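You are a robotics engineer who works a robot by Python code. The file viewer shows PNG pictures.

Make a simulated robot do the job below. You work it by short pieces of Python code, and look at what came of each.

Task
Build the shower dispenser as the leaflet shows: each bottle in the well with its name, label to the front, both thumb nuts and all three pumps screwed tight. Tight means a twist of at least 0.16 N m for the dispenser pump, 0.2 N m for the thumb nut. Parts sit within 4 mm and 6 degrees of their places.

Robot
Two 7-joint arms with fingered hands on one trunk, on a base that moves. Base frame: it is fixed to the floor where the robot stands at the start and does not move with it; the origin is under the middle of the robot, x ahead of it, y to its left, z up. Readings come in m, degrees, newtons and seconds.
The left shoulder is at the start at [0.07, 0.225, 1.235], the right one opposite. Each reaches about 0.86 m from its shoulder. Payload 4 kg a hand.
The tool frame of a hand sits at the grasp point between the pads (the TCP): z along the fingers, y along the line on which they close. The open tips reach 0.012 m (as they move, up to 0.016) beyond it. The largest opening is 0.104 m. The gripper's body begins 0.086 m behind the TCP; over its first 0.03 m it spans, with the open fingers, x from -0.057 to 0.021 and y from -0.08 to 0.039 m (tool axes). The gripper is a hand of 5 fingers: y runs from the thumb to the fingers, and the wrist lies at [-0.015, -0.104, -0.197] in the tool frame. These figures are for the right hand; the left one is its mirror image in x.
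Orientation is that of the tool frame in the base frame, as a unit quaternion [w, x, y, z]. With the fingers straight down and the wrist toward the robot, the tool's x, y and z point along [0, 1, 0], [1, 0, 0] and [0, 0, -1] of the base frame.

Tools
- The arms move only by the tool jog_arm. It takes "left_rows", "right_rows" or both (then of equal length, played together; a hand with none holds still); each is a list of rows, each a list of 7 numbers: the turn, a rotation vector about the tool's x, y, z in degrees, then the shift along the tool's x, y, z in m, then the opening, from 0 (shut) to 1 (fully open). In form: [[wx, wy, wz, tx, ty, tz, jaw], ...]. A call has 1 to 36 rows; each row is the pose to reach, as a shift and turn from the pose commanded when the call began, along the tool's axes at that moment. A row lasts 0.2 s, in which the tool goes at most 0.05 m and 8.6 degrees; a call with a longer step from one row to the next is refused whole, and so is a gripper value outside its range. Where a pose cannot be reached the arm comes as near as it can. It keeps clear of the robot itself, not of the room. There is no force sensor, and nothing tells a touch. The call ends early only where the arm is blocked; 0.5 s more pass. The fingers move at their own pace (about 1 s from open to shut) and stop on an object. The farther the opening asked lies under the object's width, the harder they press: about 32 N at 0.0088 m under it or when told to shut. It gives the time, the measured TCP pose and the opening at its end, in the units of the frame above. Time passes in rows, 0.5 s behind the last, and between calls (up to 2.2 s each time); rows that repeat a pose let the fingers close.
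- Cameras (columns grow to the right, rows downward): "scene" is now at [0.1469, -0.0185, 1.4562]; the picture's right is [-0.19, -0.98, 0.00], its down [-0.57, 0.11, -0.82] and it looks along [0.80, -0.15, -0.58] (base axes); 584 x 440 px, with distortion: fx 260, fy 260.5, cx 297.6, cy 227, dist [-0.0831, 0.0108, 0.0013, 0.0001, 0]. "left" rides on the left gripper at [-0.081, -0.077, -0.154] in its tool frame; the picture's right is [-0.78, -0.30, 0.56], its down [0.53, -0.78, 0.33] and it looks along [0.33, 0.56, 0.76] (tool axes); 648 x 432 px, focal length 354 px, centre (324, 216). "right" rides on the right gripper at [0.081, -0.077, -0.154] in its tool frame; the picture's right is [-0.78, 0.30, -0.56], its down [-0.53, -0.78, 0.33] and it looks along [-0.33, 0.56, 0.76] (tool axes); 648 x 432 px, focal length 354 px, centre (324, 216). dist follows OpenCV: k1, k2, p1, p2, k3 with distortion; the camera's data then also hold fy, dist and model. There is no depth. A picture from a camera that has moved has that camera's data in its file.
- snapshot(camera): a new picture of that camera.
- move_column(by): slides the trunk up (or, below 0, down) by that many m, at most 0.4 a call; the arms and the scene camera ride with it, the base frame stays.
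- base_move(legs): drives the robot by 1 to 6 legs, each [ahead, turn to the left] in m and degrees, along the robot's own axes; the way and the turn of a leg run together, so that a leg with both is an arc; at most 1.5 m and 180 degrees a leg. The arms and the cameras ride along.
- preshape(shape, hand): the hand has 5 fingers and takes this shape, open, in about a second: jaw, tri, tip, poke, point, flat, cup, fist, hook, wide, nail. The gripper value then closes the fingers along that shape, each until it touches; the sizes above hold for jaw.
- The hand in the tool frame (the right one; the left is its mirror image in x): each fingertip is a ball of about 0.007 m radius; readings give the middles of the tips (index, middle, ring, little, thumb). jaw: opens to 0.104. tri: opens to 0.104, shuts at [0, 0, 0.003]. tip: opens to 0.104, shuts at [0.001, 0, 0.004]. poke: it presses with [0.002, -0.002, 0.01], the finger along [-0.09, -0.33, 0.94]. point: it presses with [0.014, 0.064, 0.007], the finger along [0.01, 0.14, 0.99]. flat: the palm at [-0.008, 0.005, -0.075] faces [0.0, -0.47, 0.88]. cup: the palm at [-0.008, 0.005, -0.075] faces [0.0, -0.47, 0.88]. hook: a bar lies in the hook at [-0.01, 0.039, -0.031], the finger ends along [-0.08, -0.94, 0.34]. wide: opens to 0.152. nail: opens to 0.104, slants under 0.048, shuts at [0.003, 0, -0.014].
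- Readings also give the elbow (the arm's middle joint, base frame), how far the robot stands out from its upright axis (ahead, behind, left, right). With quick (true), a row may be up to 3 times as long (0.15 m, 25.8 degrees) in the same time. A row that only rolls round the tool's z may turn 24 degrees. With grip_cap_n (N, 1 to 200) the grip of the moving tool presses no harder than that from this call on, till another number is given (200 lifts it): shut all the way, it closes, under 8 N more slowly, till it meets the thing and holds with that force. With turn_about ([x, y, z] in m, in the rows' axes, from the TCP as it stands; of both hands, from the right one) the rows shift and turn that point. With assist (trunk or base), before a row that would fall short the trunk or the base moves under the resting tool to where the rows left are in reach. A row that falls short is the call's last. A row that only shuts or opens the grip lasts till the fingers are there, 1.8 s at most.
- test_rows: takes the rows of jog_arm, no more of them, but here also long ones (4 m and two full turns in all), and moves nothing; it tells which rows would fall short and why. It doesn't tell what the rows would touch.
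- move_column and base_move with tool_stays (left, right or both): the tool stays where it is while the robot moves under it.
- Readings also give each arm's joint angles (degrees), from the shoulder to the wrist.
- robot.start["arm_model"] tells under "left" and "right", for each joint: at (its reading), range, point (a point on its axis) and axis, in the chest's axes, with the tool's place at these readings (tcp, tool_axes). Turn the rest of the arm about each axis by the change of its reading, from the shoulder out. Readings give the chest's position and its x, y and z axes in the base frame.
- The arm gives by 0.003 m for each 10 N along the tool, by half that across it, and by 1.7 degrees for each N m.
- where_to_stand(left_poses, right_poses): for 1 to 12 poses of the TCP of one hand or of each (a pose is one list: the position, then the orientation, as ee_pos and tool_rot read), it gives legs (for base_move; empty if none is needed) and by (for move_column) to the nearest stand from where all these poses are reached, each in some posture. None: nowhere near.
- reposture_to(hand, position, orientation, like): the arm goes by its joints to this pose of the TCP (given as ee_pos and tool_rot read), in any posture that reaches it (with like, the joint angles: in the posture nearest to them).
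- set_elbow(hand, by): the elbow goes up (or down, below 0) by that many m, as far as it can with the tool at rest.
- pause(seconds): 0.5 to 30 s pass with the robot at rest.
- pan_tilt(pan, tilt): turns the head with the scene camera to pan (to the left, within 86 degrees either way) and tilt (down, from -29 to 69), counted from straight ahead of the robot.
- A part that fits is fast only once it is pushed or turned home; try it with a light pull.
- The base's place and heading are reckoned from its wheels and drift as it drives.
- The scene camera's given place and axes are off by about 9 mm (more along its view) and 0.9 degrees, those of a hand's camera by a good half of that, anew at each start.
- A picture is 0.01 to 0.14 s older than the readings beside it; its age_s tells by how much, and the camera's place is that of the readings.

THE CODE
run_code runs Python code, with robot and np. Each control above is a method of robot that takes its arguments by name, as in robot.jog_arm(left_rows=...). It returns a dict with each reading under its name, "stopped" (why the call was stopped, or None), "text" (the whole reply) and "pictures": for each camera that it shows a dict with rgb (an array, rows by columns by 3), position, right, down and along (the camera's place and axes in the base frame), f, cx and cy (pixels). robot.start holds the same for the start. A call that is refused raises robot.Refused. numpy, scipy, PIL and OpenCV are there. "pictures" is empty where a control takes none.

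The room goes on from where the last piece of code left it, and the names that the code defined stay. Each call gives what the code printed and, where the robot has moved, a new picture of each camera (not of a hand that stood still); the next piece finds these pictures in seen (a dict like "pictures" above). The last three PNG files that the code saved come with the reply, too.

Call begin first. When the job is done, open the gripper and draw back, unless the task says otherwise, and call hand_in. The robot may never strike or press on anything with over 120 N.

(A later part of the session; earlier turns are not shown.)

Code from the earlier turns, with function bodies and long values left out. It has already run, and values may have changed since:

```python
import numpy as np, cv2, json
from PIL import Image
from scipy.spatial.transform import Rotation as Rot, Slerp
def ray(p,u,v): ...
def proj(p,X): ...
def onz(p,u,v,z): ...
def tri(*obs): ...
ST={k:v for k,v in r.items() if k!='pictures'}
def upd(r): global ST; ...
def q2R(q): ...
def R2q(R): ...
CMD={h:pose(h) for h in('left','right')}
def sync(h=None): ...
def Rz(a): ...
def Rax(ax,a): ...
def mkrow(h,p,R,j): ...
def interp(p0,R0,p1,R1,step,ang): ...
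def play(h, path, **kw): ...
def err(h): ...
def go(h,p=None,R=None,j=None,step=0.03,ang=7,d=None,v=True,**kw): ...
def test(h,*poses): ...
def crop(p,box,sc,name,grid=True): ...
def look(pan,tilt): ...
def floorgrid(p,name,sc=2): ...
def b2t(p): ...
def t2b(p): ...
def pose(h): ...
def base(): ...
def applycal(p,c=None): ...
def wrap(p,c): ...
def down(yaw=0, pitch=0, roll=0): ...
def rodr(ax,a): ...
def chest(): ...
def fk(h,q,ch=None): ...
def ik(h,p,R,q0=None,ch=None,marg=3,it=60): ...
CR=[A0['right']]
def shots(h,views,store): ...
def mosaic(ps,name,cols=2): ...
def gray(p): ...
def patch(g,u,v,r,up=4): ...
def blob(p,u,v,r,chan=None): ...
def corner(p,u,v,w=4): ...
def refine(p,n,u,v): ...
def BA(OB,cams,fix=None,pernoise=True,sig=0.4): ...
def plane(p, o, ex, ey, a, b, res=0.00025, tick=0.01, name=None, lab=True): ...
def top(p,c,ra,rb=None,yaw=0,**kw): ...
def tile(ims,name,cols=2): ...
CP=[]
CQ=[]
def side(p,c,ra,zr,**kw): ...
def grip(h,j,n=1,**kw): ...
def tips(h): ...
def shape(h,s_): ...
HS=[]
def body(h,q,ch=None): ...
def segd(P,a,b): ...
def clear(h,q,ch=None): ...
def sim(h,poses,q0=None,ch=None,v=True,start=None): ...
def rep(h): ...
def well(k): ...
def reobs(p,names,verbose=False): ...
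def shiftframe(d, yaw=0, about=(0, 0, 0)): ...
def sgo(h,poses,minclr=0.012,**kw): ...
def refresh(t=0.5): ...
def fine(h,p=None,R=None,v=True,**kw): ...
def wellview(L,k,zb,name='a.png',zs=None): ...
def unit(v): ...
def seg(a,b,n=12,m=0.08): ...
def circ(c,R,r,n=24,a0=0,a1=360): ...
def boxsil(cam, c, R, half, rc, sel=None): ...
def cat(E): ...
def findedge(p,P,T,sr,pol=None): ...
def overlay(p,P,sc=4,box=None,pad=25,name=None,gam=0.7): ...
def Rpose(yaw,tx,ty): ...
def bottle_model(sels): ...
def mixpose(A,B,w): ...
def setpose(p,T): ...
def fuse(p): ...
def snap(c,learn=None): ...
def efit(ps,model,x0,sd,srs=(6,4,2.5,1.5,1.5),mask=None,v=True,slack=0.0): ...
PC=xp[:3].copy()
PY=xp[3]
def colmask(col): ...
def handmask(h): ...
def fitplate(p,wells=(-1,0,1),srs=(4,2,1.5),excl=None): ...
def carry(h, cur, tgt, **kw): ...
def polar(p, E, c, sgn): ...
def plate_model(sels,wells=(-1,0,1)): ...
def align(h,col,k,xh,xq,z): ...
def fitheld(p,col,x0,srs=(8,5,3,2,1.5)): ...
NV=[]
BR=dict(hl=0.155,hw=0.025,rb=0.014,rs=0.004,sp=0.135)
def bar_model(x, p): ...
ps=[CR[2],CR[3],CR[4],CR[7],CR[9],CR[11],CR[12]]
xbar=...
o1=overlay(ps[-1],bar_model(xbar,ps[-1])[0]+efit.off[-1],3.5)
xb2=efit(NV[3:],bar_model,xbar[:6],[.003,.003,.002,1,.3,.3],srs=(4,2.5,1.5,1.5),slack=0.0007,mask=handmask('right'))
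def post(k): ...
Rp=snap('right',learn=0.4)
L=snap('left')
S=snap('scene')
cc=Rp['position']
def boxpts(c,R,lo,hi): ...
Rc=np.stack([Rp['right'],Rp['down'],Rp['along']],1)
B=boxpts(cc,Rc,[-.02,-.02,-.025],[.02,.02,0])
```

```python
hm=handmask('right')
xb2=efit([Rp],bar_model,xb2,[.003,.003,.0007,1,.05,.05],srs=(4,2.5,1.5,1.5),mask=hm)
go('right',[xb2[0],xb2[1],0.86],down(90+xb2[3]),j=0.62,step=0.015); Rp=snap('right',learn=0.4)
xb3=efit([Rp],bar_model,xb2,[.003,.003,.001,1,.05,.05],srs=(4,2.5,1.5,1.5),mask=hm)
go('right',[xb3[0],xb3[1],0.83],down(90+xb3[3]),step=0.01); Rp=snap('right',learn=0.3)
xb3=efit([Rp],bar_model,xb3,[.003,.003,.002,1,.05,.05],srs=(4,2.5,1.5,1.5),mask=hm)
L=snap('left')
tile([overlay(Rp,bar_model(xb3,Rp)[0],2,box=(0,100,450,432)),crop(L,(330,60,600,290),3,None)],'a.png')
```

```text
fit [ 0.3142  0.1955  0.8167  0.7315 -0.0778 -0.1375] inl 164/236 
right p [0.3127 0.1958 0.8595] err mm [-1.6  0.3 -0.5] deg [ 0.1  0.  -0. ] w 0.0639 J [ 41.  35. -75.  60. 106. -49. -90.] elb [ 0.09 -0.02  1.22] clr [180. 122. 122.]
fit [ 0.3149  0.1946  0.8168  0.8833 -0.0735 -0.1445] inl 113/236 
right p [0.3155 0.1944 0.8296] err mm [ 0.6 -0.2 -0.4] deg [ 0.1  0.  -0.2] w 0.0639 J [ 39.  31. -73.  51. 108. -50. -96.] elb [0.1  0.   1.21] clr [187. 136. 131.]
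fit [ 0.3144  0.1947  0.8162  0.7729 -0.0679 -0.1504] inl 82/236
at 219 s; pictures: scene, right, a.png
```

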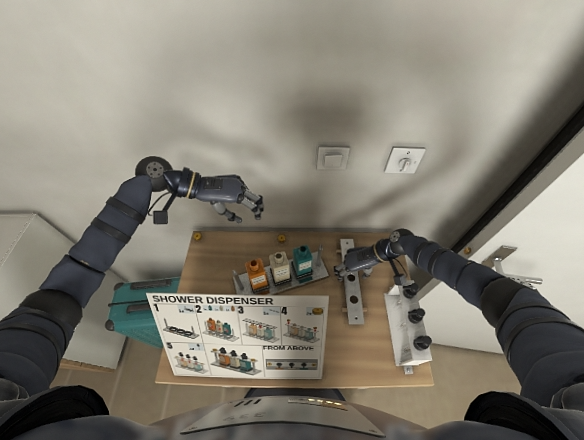

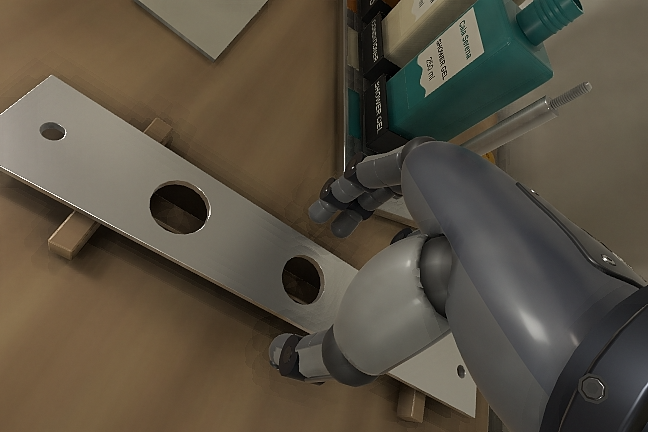

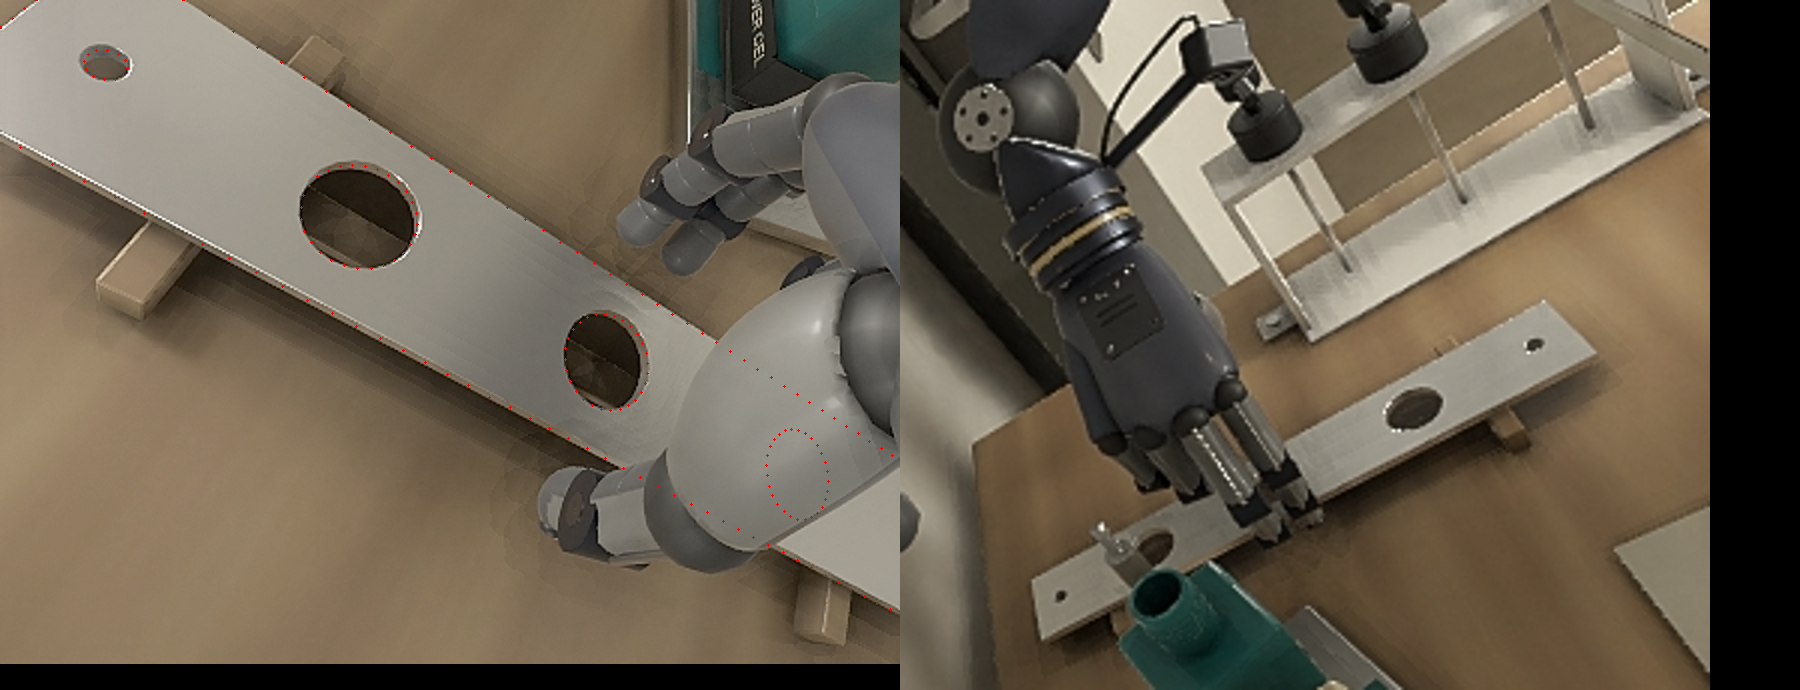

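```python
go('right',[xb3[0],xb3[1],0.8168],down(90+xb3[3]),j=0.55,step=0.005); R0_=snap('right')
grip('right',0.3,n=3,grip_cap_n=22); print(ST['right_width'],tips('right')[[0,1,4]]*1000); R1_=snap('right')
go('right',d=[0,0,0.02],step=0.005); R2_=snap('right'); print(tips('right')[[0,1,4]]*1000)
BR.update(hl=0.152,hw=0.0242,rb=0.0137,rs=0.0039,sp=0.135)
def barmask(p,q):
    m=np.ones((432,648),np.uint8)
    cv2.fillPoly(m,[np.array([(648,432),(512,432),(450,325),(372,378),(330,380),(278,365),(272,318),(330,315),(345,280),(372,250),(325,250),(300,222),(345,170),(420,135),(520,175),(648,290)],np.int32)],0)
    return m[np.clip(q[:,1].astype(int),0,431),np.clip(q[:,0].astype(int),0,647)]>0
xh=efit([R2_],bar_model,xb3+[0,0,0.02,0,0,0],[.004,.004,.003,2,4,4],srs=(8,5,3,2,1.5),mask=barmask)
L=snap('left')
tile([overlay(R2_,bar_model(xh,R2_)[0],2,box=(0,50,520,432)),overlay(L,bar_model(xh,L)[0],3,box=(330,60,600,290))],'a.png')
```

```text
right p [0.3142 0.1957 0.8175] err mm [-0.3  1.   0.7] deg [-0.  -0.  -0.1] w 0.0565 J [ 39.  28. -72.  47. 108. -50. -99.] elb [0.09 0.01 1.2 ] clr [190. 140. 135.]
0.0221 [[  8.   16.2   3.1]
 [ -8.9  13.7   2. ]
 [ -0.6 -12.4   1.3]]
right p [0.3143 0.1942 0.8371] err mm [-0.1 -0.5  0.3] deg [-0.  -0.  -0.1] w 0.0328 J [ 39.  32. -73.  54. 106. -50. -95.] elb [0.09 0.   1.21] clr [186. 133. 129.]
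[[  8.6  25.    3.7]
 [ -9.3  23.3   3.9]
 [ -0.9 -23.3   3. ]]
fit [0.3137 0.1979 0.8345 6.6896 5.9719 0.7359] inl 71/236
at 223 s; pictures: scene, right
```

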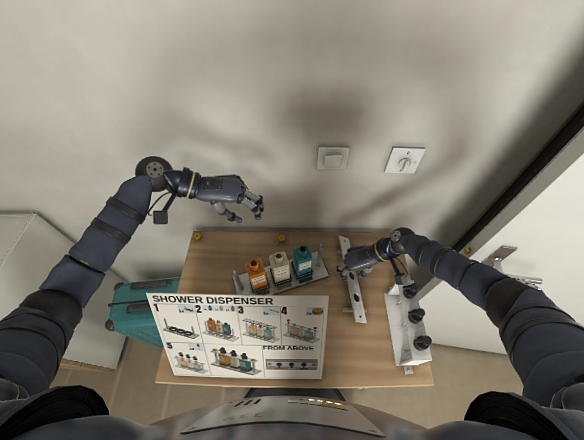

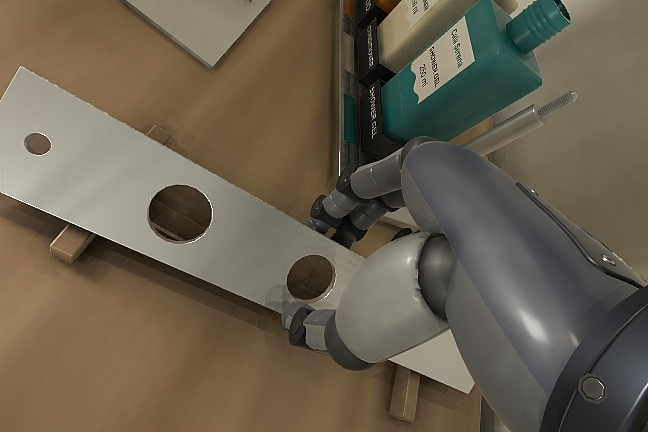

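```python
_tile=tile
def tile(ims,name,cols=2):
    _tile(ims,name,cols); im=Image.open(name)
    if max(im.size)>1900:
        f=1900/max(im.size); im=im.resize((int(im.size[0]*f),int(im.size[1]*f)),Image.LANCZOS); im.save(name)
tile([crop(p,(130,130,430,400),2,None) for p in(R0_,R1_,R2_)],'a.png',3)
crop(L,(330,60,600,290),4,'b.png')
```

```text
at 223 s; pictures: a.png, b.png
```

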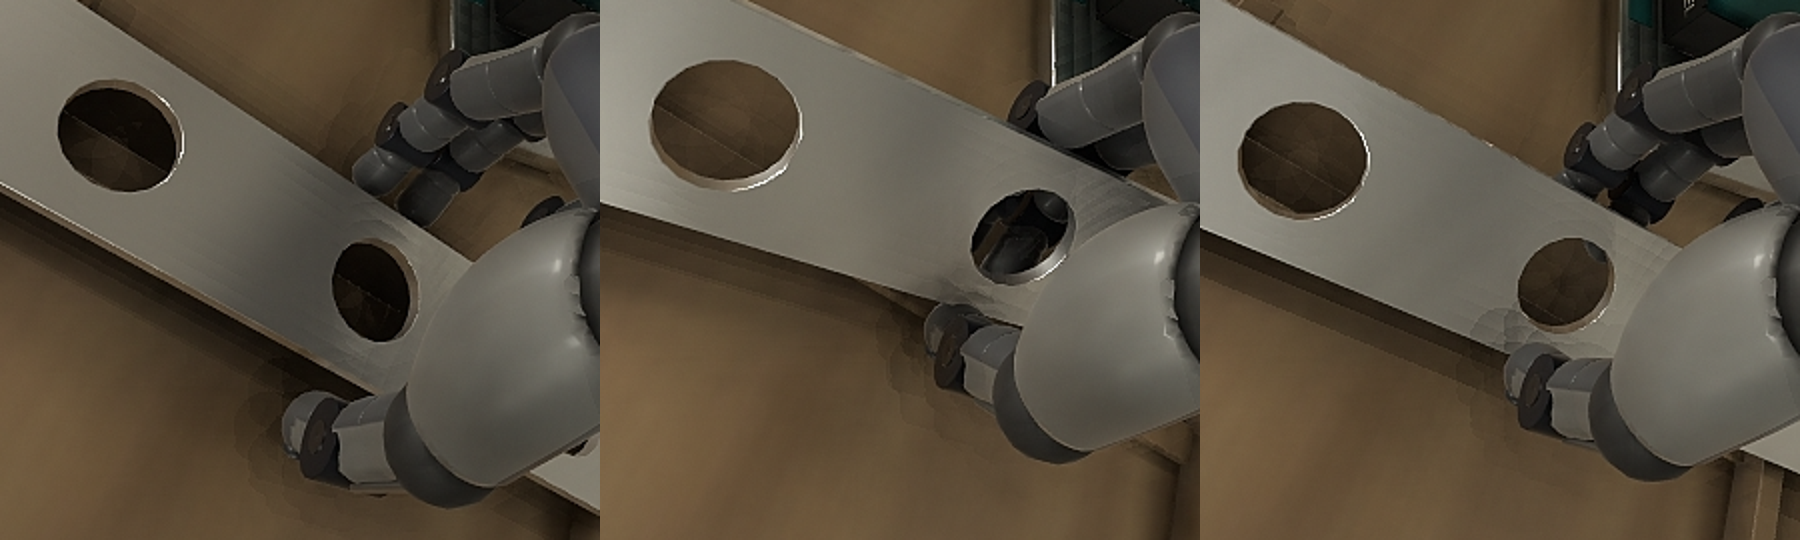

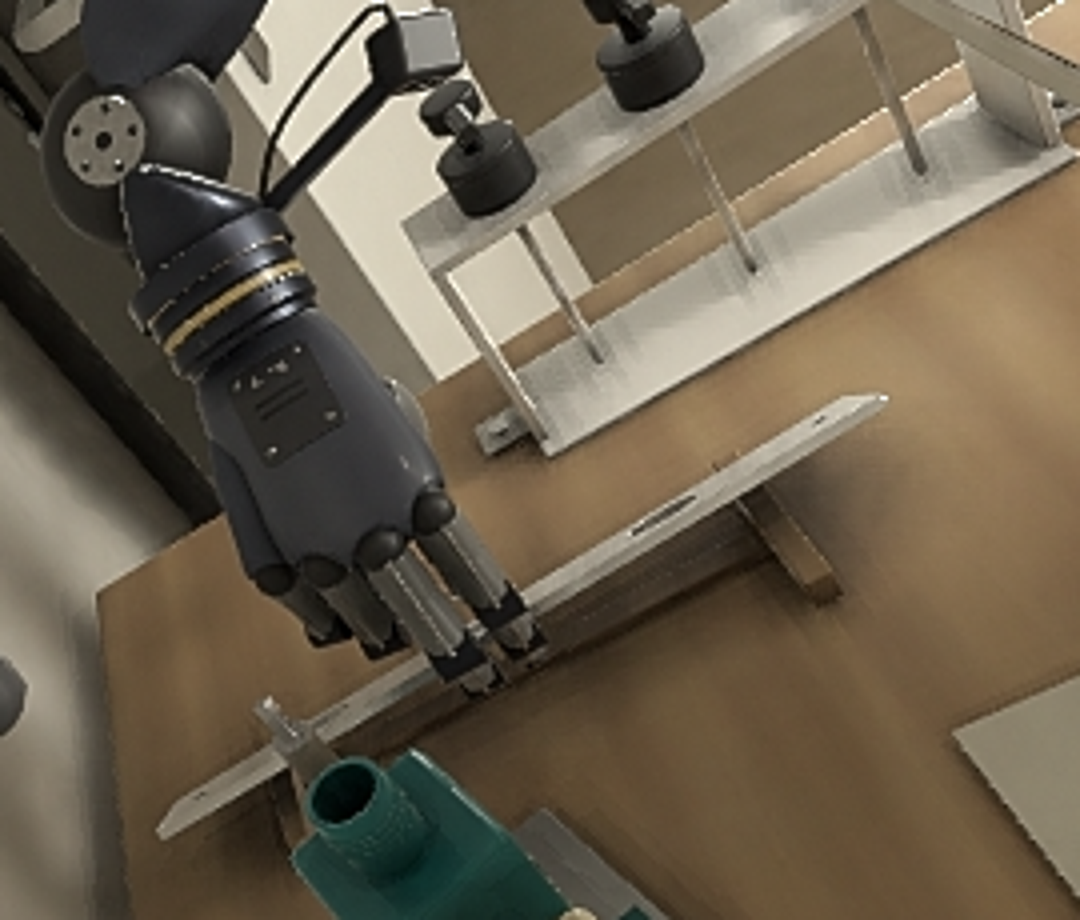

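```python
best=None
for roll in(20,28,36):
    xh=efit([R2_],bar_model,[0.314,0.196,0.816+0.024*np.sin(np.radians(roll)),3,roll,0],[.004,.004,.005,2,8,2],srs=(8,5,3,2,1.5),mask=barmask)
xh=efit([R2_,L],bar_model,xh,[.004,.004,.005,2,8,2],srs=(4,3,2,1.5),mask=lambda p,q: barmask(p,q) if p['cam']=='right' else True,slack=0.001)
tile([overlay(R2_,bar_model(xh,R2_)[0],1.8,box=(0,50,520,432)),overlay(L,bar_model(xh,L)[0],3,box=(330,60,600,290))],'a.png')
```

```text
fit [ 0.3145  0.1981  0.8303  6.7153 37.7091  3.9334] inl 104/236 
fit [ 0.3145  0.1981  0.8303  6.7153 37.8063  3.9385] inl 101/236 
fit [ 0.3145  0.1981  0.8304  6.714  37.888   3.9153] inl 103/236 
fit [ 0.3146  0.1986  0.8307  6.7742 29.4636  2.2439] inl 205/472 slack 0.7
at 223 s; pictures: a.png
```

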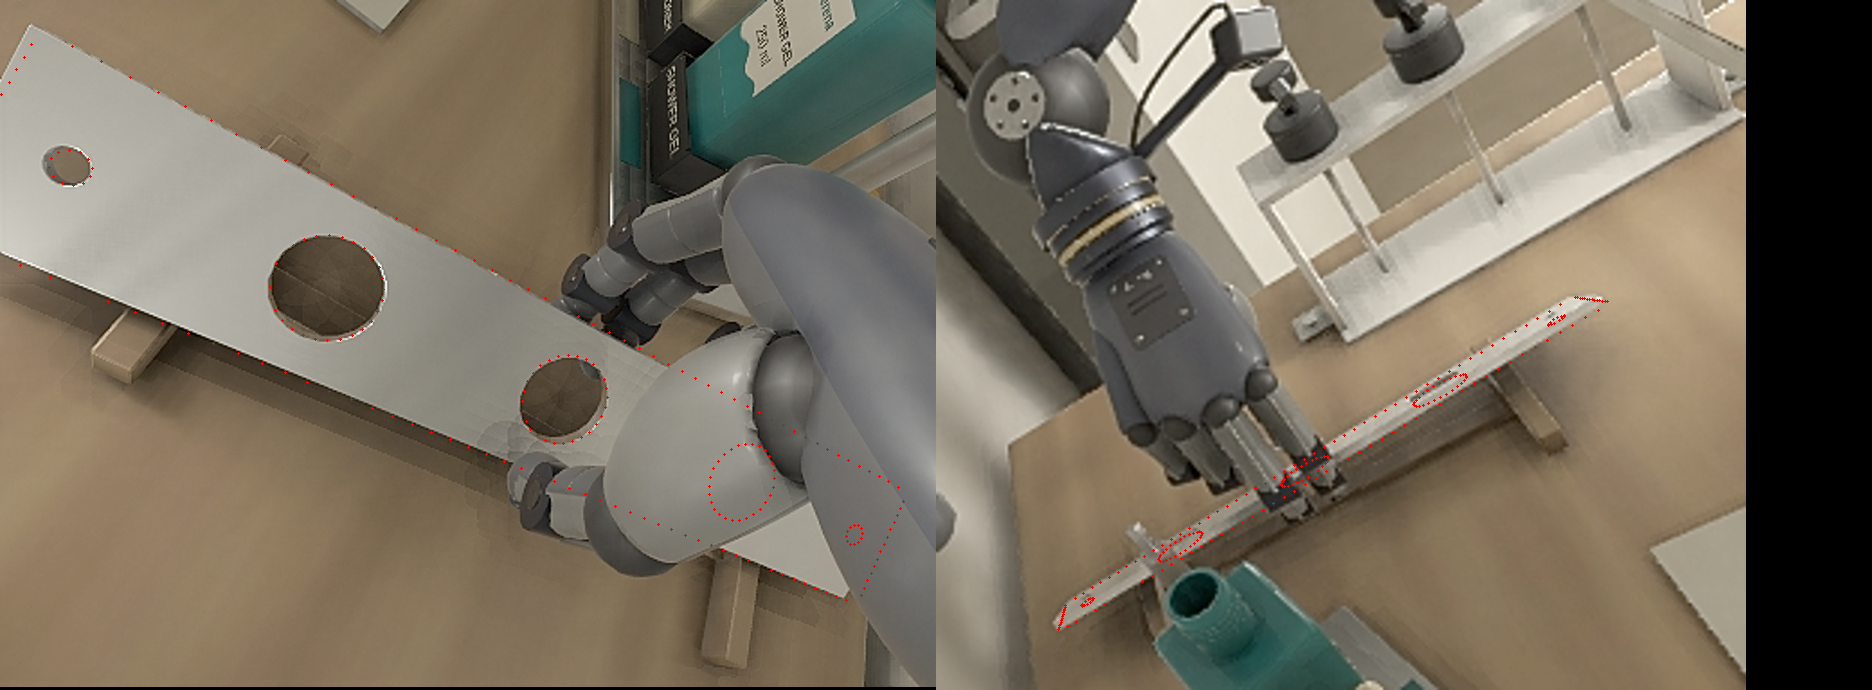

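```python
p,R=CMD['right']
play('right',[(p+[0,-0.002*i,0],R,0.3+0.05*i) for i in(1,2,3)]+[(p+[0,-0.006,0],R,0.45)])
go('right',d=[0,0,-0.023],step=0.004); Ra=snap('right')
p,R=CMD['right']
play('right',[(p+[0,0.002*i,0],R,0.45+0.05*i) for i in(1,2,3,4,5)]); Rb=snap('right')
go('right',d=[0,0,0.03],step=0.008); Rc_=snap('right'); L=snap('left')
xh=efit([Rc_],bar_model,[0.314,0.2,0.816,5,0,0],[.004,.004,.001,2,1,.3],srs=(10,6,3,2,1.5),mask=barmask)
tile([crop(Ra,(0,50,520,432),1.6,None),overlay(Rc_,bar_model(xh,Rc_)[0],1.6,box=(0,50,520,432))],'a.png')
```

```text
right p [0.3138 0.1898 0.8139] err mm [-0.7  1.1  0.1] deg [ 0.  -0.1 -0.1] w 0.0465 J [  38.   28.  -70.   46.  108.  -51. -101.] elb [0.1  0.02 1.2 ] clr [195. 140. 133.]
right p [0.3144 0.1992 0.8456] err mm [0.  0.4 1.8] deg [-0.  -0.  -0.1] w 0.0719 J [ 40.  33. -74.  56. 106. -49. -92.] elb [ 0.09 -0.    1.22] clr [180. 129. 129.]
fit [ 0.3144  0.1962  0.8175  2.6607 -0.3517 -0.1971] inl 48/236
at 227 s; pictures: scene, right, a.png
```

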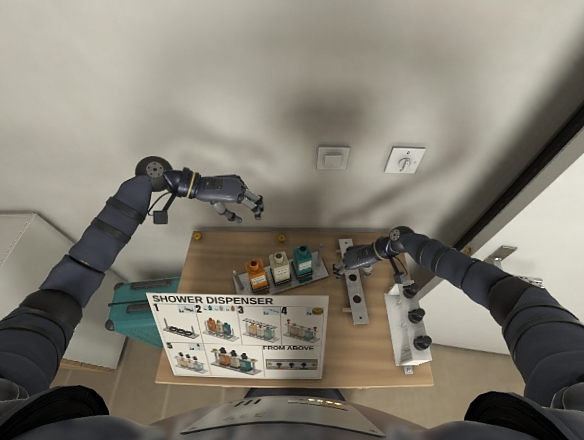

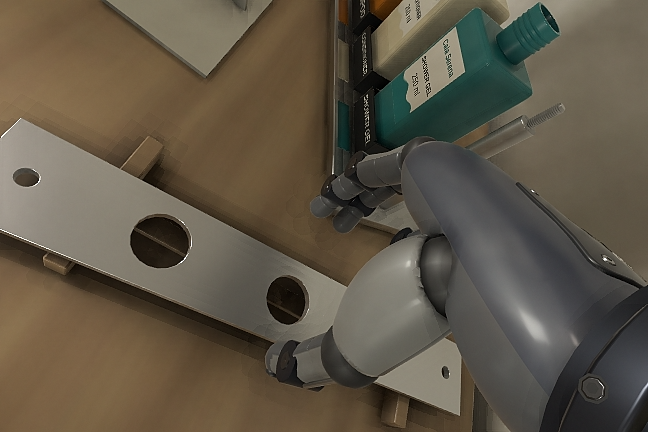

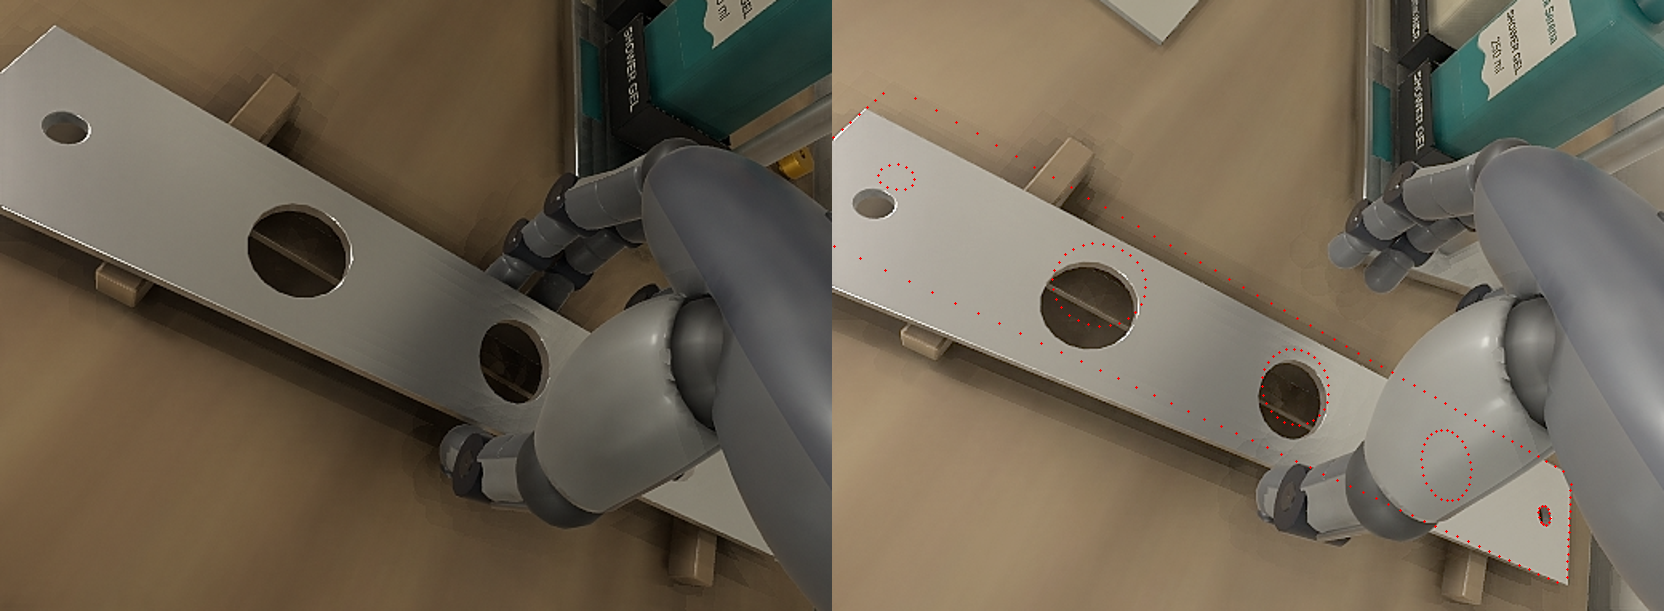

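```python
def sphere_sil(p,c,r,dirv,half=70,n=14):
    v=unit(c-p['position']); a=unit(dirv-(dirv@v)*v); b=np.cross(v,a)
    return circ(c,np.stack([a,b,v],1),r,n,-half,half)
xh=efit([Rc_],bar_model,[0.314,0.19,0.816,5,0,0],[.004,.004,.001,2,.3,.3],srs=(10,6,3,2,1.5),mask=barmask)
xbar=xh
FT=[]
go('right',d=[0,0,0.03])
for j in(1.0,0.8,0.6,0.45,0.3,0.9,0.7,0.5):
    grip('right',j); p=snap('right'); p['tips']=tips('right'); FT.append(p)
def tipmodel(x,p):
    t,R=p['T']; E=[]
    for i in(0,1,4):
        c=p['tips'][i]+x[:3]; E.append(sphere_sil(p,t+R@c,x[3],R@np.array([0.0,-0.3*np.sign(c[1]),1]),60))
    return cat(E)
xt=efit(FT,tipmodel,[0,0,0,0.007],[.003,.003,.003,.0003],srs=(5,3,2,2),slack=0.0005)
tile([overlay(FT[i],tipmodel([0,0,0,0.007],FT[i])[0],3.5,box=(235,160,385,425)) for i in(0,2,4)],'a.png',3)
tile([plane(R0_,[0.3144,0.1947-0.0242,0],Rz(0.8)[:,0],[0,0,1],(-0.12,-0.06),(0.80,0.83),res=0.0001,tick=0.005),plane(Ra,xh[:3]*[1,1,0]+Rz(xh[3])@[0,-0.0242,0],Rz(xh[3])[:,0],[0,0,1],(-0.12,-0.06),(0.80,0.83),res=0.0001,tick=0.005),plane(L,xh[:3]*[1,1,0]+Rz(xh[3])@[0,0.0242,0],Rz(xh[3])[:,0],[0,0,1],(-0.12,-0.06),(0.80,0.83),res=0.0001,tick=0.005)],'b.png',3)
```

```text
fit [ 0.3153  0.1914  0.8173  4.8172 -0.0124 -0.0612] inl 115/236 
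right p [0.3137 0.1992 0.8729] err mm [-0.7  0.5 -0.9] deg [-0. -0.  0.] w 0.0719 J [ 42.  37. -74.  64. 104. -50. -86.] elb [ 0.09 -0.03  1.23] clr [173. 116. 124.]
fit [ 0.0025 -0.0018  0.0002  0.0069] inl 198/336 slack 0.4
at 238 s; pictures: scene, right, a.png, b.png
```

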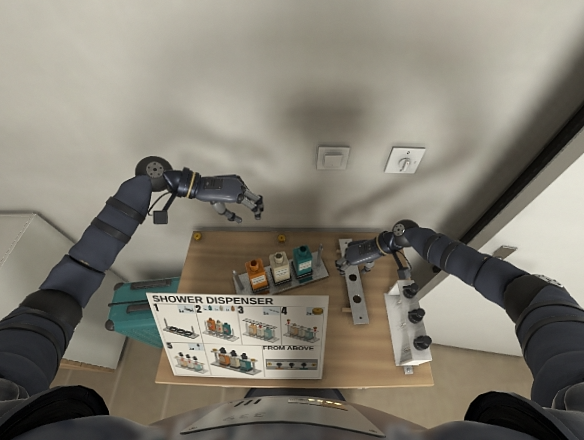

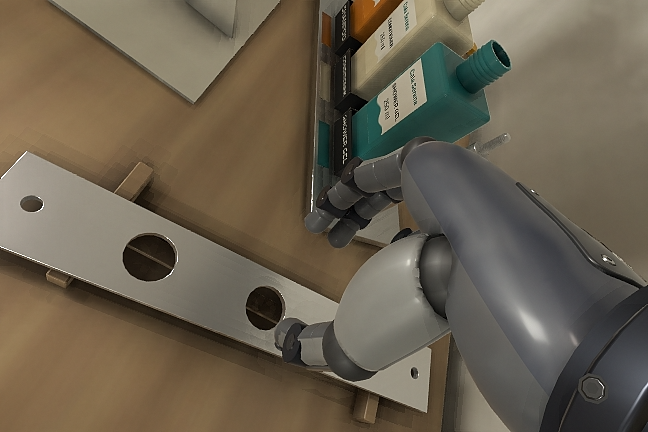

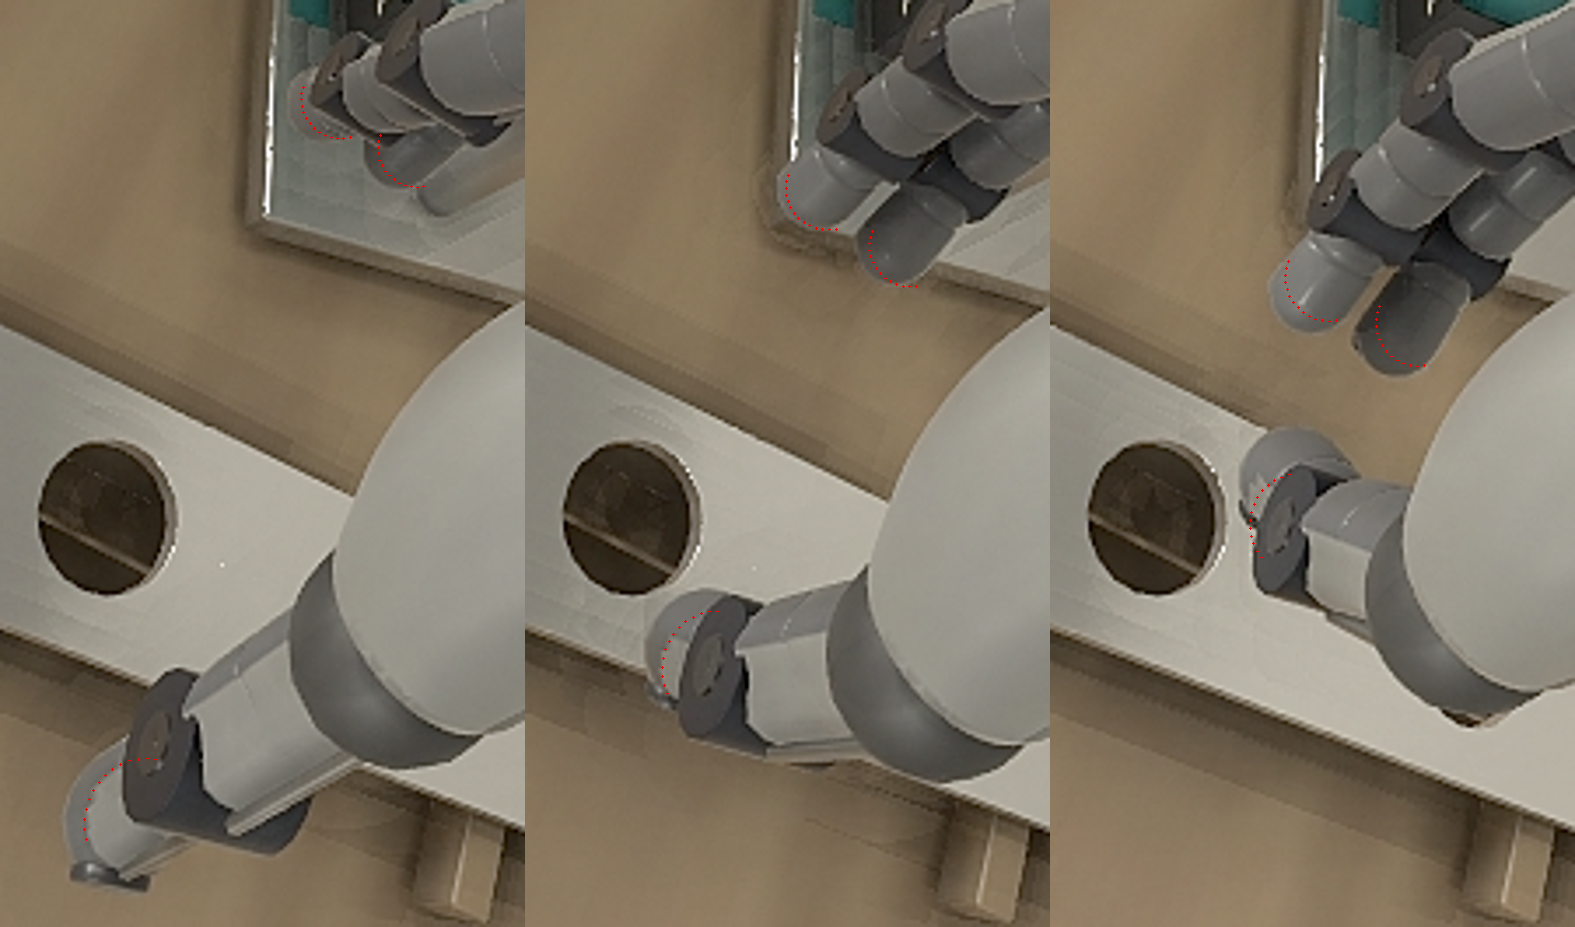

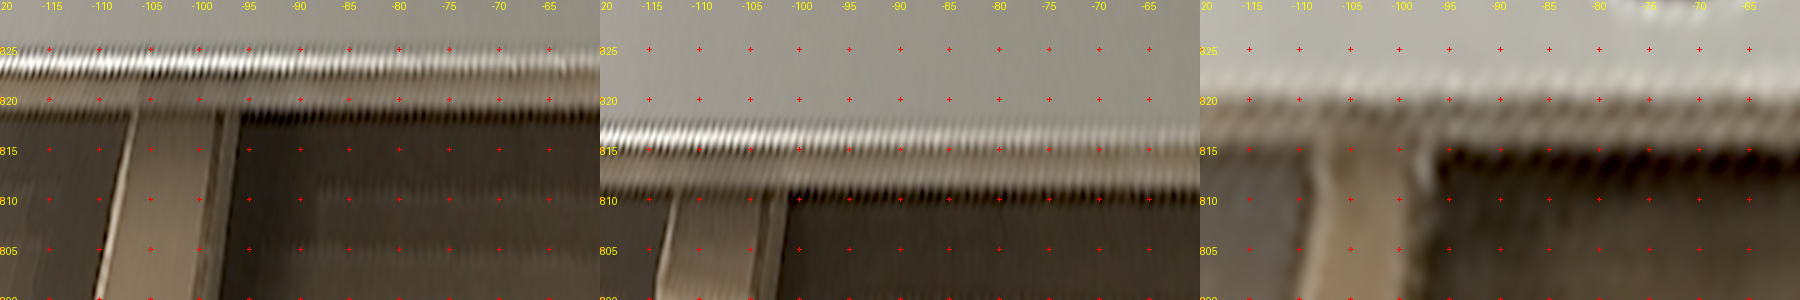

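```python
go('right',[xbar[0],xbar[1],0.835],down(90+xbar[3]),j=0.62,step=0.01); Rp=snap('right',learn=0.3)
xb3=efit([Rp],bar_model,xbar,[.003,.003,.002,1,.05,.05],srs=(4,2.5,1.5,1.5),mask=barmask)
go('right',[xb3[0],xb3[1],(xb3[2]+0.817)/2+0.002],down(90+xb3[3]),j=0.55,step=0.005); R0_=snap('right')
xb4=efit([R0_],bar_model,xb3,[.003,.003,.002,1,.5,.5],srs=(4,2.5,1.5,1.5),mask=barmask)
def inhand(p,x):
    t,R=p['T']; print('in hand mm',(R.T@(x[:3]-t)*1000).round(1),'rot',np.degrees(Rot.from_matrix(Rpose(*x[3:6])@(R@down(90).T).T).as_rotvec()).round(1))
inhand(R0_,xb4)
grip('right',0.425,n=4,grip_cap_n=7); print(ST['right_width'],tips('right')[[0,1,4]]*1000); R1_=snap('right')
xh=efit([R1_],bar_model,xb4,[.004,.004,.003,2,6,2],srs=(6,4,2.5,1.5),mask=barmask); inhand(R1_,xh)
tile([crop(p,(130,130,430,400),3,None) for p in(R0_,R1_)],'a.png',2)
```

```text
right p [0.3154 0.1917 0.8358] err mm [0.1 0.4 0.8] deg [0.2 0.2 0. ] w 0.0621 J [  40.   30.  -72.   50.  107.  -54. -100.] elb [0.1  0.01 1.21] clr [195. 127. 130.]
fit [ 0.3154  0.1893  0.8162  4.8524 -0.0147 -0.0975] inl 113/236 
right p [0.315  0.1896 0.8192] err mm [-0.4  0.3  0.6] deg [0.2 0.2 0. ] w 0.0566 J [  39.   27.  -71.   44.  108.  -55. -104.] elb [0.1  0.03 1.2 ] clr [201. 132. 135.]
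fit [ 0.3154  0.1911  0.8163  4.8151 -0.3751 -0.1786] inl 119/236 
in hand mm [-0.1  1.3  2.4] rot [-0.5 -0.4 -0. ]
0.0434 [[  8.3  30.    4.3]
 [ -9.3  30.2   3.7]
 [ -0.5 -31.1   2.7]]
fit [ 0.3155  0.1908  0.8154  5.0271 -0.4257  0.3931] inl 103/236 
in hand mm [-0.3  0.6  3.7] rot [-0.6  0.2  0.1]
at 242 s; pictures: scene, right, a.png
```

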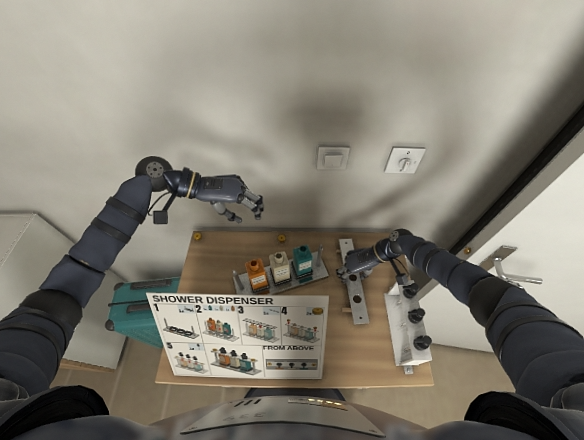

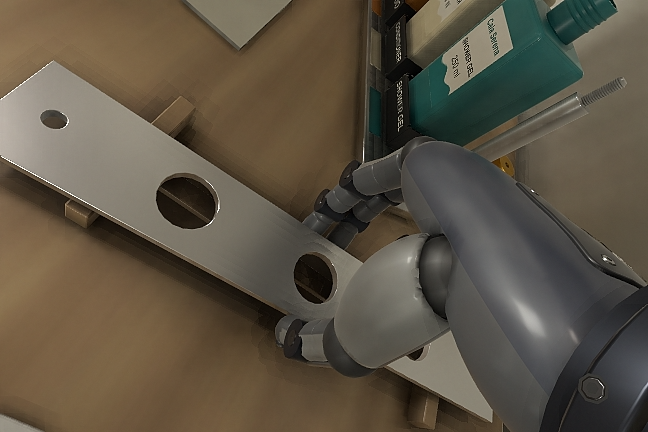

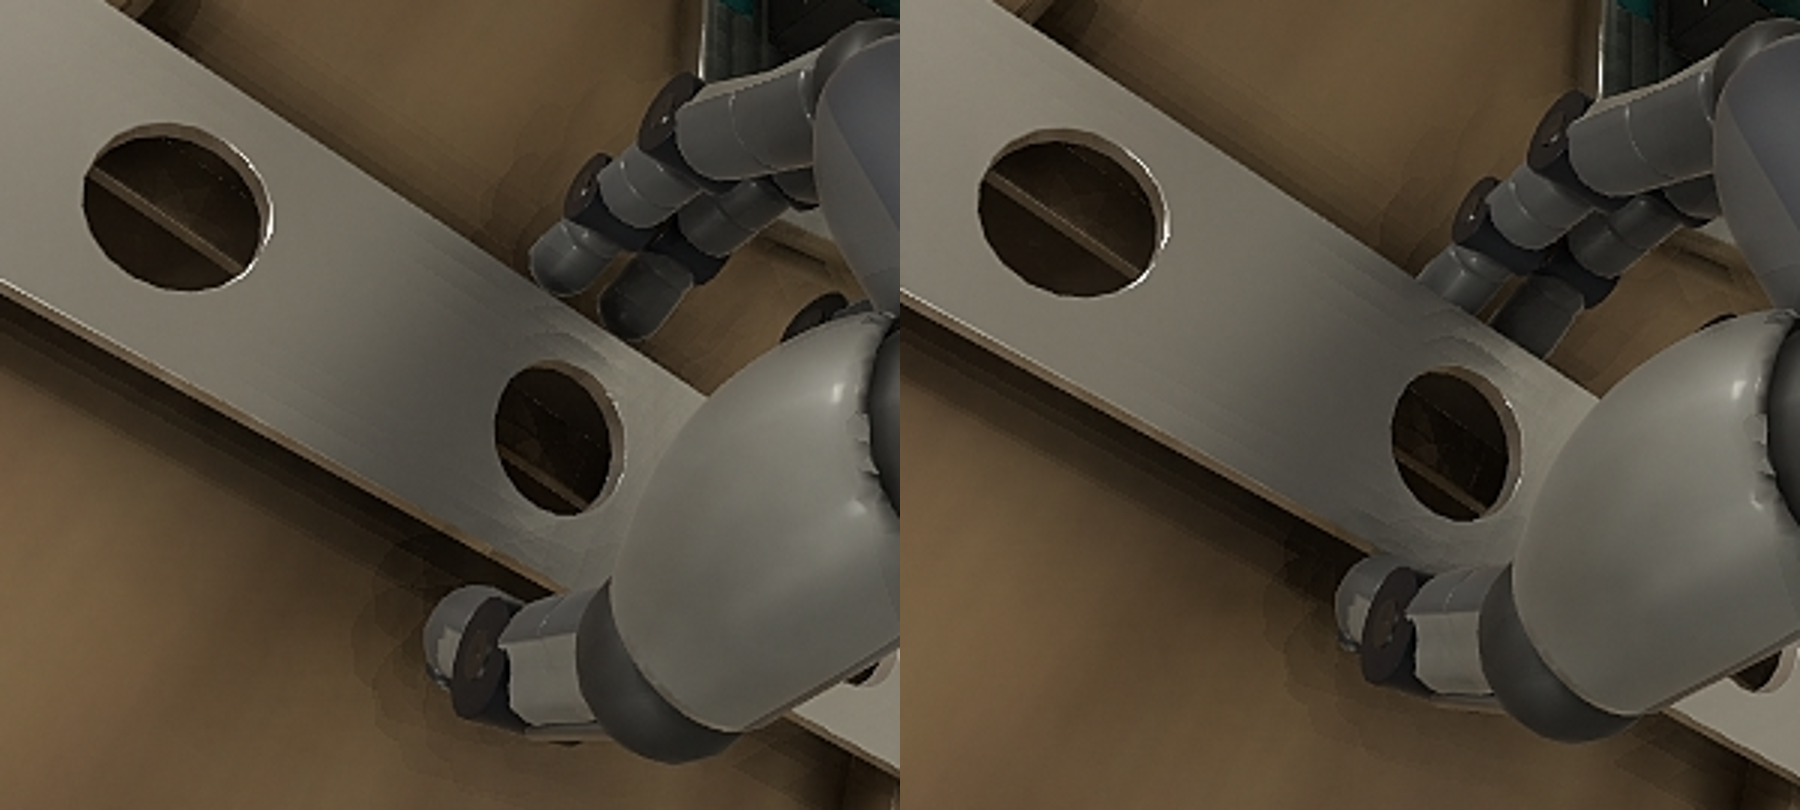

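```python
grip('right',0.38,n=4,grip_cap_n=9); print(ST['right_width'],tips('right')[[0,1,4]].ravel()*1000); R1_=snap('right')
xh=efit([R1_],bar_model,xh,[.004,.004,.003,2,6,2],srs=(6,4,2.5,1.5),mask=barmask); inhand(R1_,xh)
if abs(xh[4])<5:
    go('right',d=[0,0,0.012],step=0.004)
    for i in range(2):
        R2_=snap('right'); xh=efit([R2_],bar_model,xh+[0,0,0.012*(i==0),0,0,0],[.004,.004,.003,2,6,2],srs=(8,6,4,2.5,1.5),mask=barmask); inhand(R2_,xh); refresh(2)
L=snap('left')
tile([overlay(R2_,bar_model(xh,R2_)[0],1.8,box=(0,50,520,432)),overlay(L,bar_model(xh,L)[0],3,box=(330,60,600,290))],'a.png')
```

```text
0.0434 [  8.8  29.3   4.1  -9.   29.2   3.8   0.3 -29.8   2.5]
fit [ 0.3155  0.1906  0.8156  4.9637 -0.5276  0.3479] inl 105/236 
in hand mm [-0.1  0.8  3.2] rot [-0.6  0.1  0.1]
right p [0.3156 0.1898 0.8305] err mm [ 0.3  0.6 -0.1] deg [0.  0.2 0. ] w 0.0434 J [  40.   30.  -73.   48.  108.  -54. -101.] elb [0.1  0.01 1.21] clr [199. 131. 129.]
fit [ 0.3157  0.1905  0.827   4.9467 -0.3056  0.2999] inl 106/236 
in hand mm [-0.2  0.9  4. ] rot [-0.4  0.1 -0. ]
fit [ 0.3157  0.1903  0.827   4.9181 -0.2974  0.2937] inl 106/236 
in hand mm [-0.1  0.9  3.9] rot [-0.4  0.1 -0. ]
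at 249 s; pictures: scene, right, a.png
```

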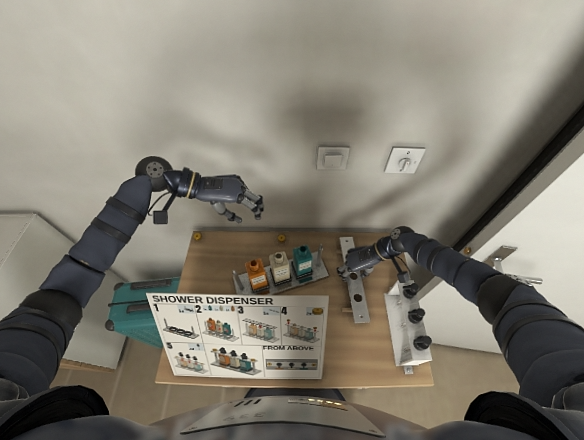

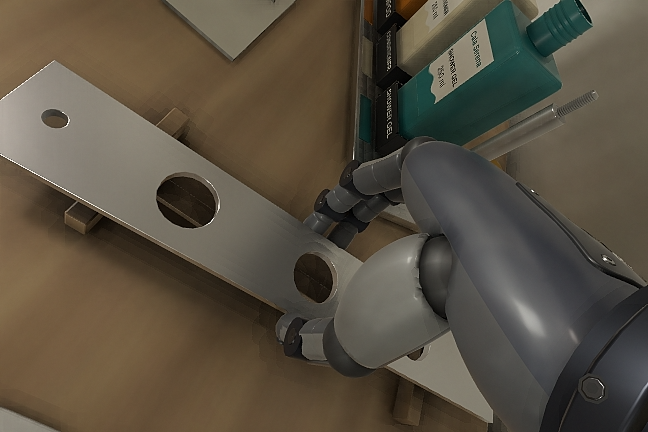

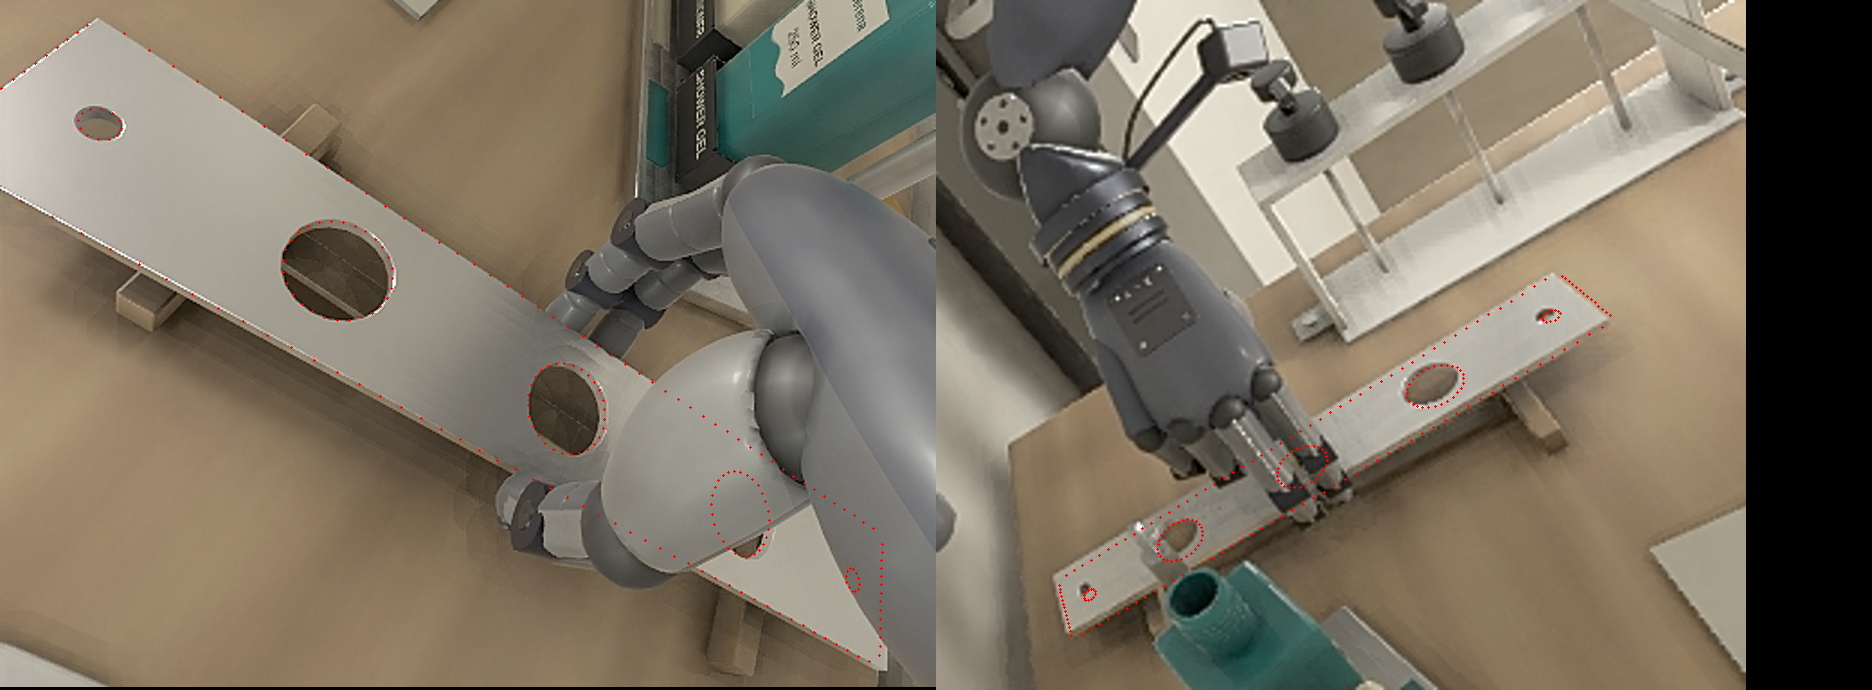

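```python
sgo('left',[([0.36,0.70,1.08],down(-75,5))],step=0.025); Lo=snap('left',learn=0.4)
T0=R2_['T']; BH=(T0[1].T@(xh[:3]-T0[0]),T0[1].T@Rpose(*xh[3:6]))
def barguess(p):
    t,R=p['T']; Rb=R@BH[1]; yaw=np.degrees(np.arctan2(Rb[1,0],Rb[0,0])); rv=np.degrees(Rot.from_matrix(Rb@Rz(-yaw)).as_rotvec())
    return np.r_[t+R@BH[0],yaw,rv[:2]]
def fitbar(p,**kw):
    x=efit([p],bar_model,barguess(p),[.003,.003,.0015,2,3,2],srs=(5,3,2,1.5),mask=barmask,**kw); inhand(p,x); return x
sgo('right',[([0.325,0.185,0.90],down(95)),([0.33,0.19,0.995],down(95))],step=0.01); xh=fitbar(snap('right'))
sgo('right',[([0.335,0.22,0.995],down(20))],step=0.01,ang=4); xh=fitbar(snap('right'))
sgo('right',[([0.32,0.432,0.995],down(20))],step=0.012,ang=4); Rp=snap('right',learn=0.4); xh=fitbar(Rp); L=snap('left')
tile([overlay(Rp,bar_model(xh,Rp)[0],1.5,box=(0,0,648,432)),overlay(L,bar_model(xh,L)[0],2.5,box=(300,50,648,350))],'a.png')
```

```text
left p [0.3614 0.7014 1.0802] err mm [1.4 1.4 0.2] deg [-0.1  0.1 -0.2] w 0.038 J [ 34.  49. -28.  78.  94. -78. -70.] elb [0.03 0.85 1.26] clr [172.  92. 755.]
right p [0.3247 0.1842 0.8993] err mm [-0.3 -0.8 -0.7] deg [ 0.   0.2 -0.1] w 0.0427 J [ 45.  38. -75.  64. 106. -55. -90.] elb [ 0.1  -0.03  1.25] clr [182.  89. 107.]
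right p [0.3289 0.1901 0.9957] err mm [-1.1  0.1  0.7] deg [ 0.   0.  -0.2] w 0.0426 J [ 53.  46. -75.  80. 104. -59. -76.] elb [ 0.1  -0.07  1.29] clr [161.  75.  94.]
fit [ 0.3299  0.1911  0.9932  4.0767 -0.878   1.2385] inl 117/236 
in hand mm [0.  0.1 2.7] rot [-0.9  1.2 -0.8]
right p [0.3348 0.2197 0.9948] err mm [-0.2 -0.3 -0.2] deg [-0.  -0.  -0.2] w 0.0424 J [ 37.  47. -68. 106.  26. -53.  46.] elb [ 0.06 -0.07  1.25] clr [ 88. 113. 168.]
fit [  0.335    0.2193   0.9915 -70.3481   0.8031   1.5463] inl 129/236 
in hand mm [-0.3  0.1  2.8] rot [ 0.7  1.5 -0.2]
right p [0.3189 0.4321 0.996 ] err mm [-1.1  0.1  1. ] deg [-0.1  0.  -0.2] w 0.0417 J [ 39.  15. -73.  95.  12. -71.  55.] elb [0.11 0.09 1.19] clr [ 76. 128. 216.]
fit [  0.3199   0.4319   0.9923 -70.2791   0.8348   1.4339] inl 133/236 
in hand mm [-0.2  0.1  3. ] rot [ 0.9  1.4 -0.2]
at 264 s; pictures: scene, right, left, a.png
```

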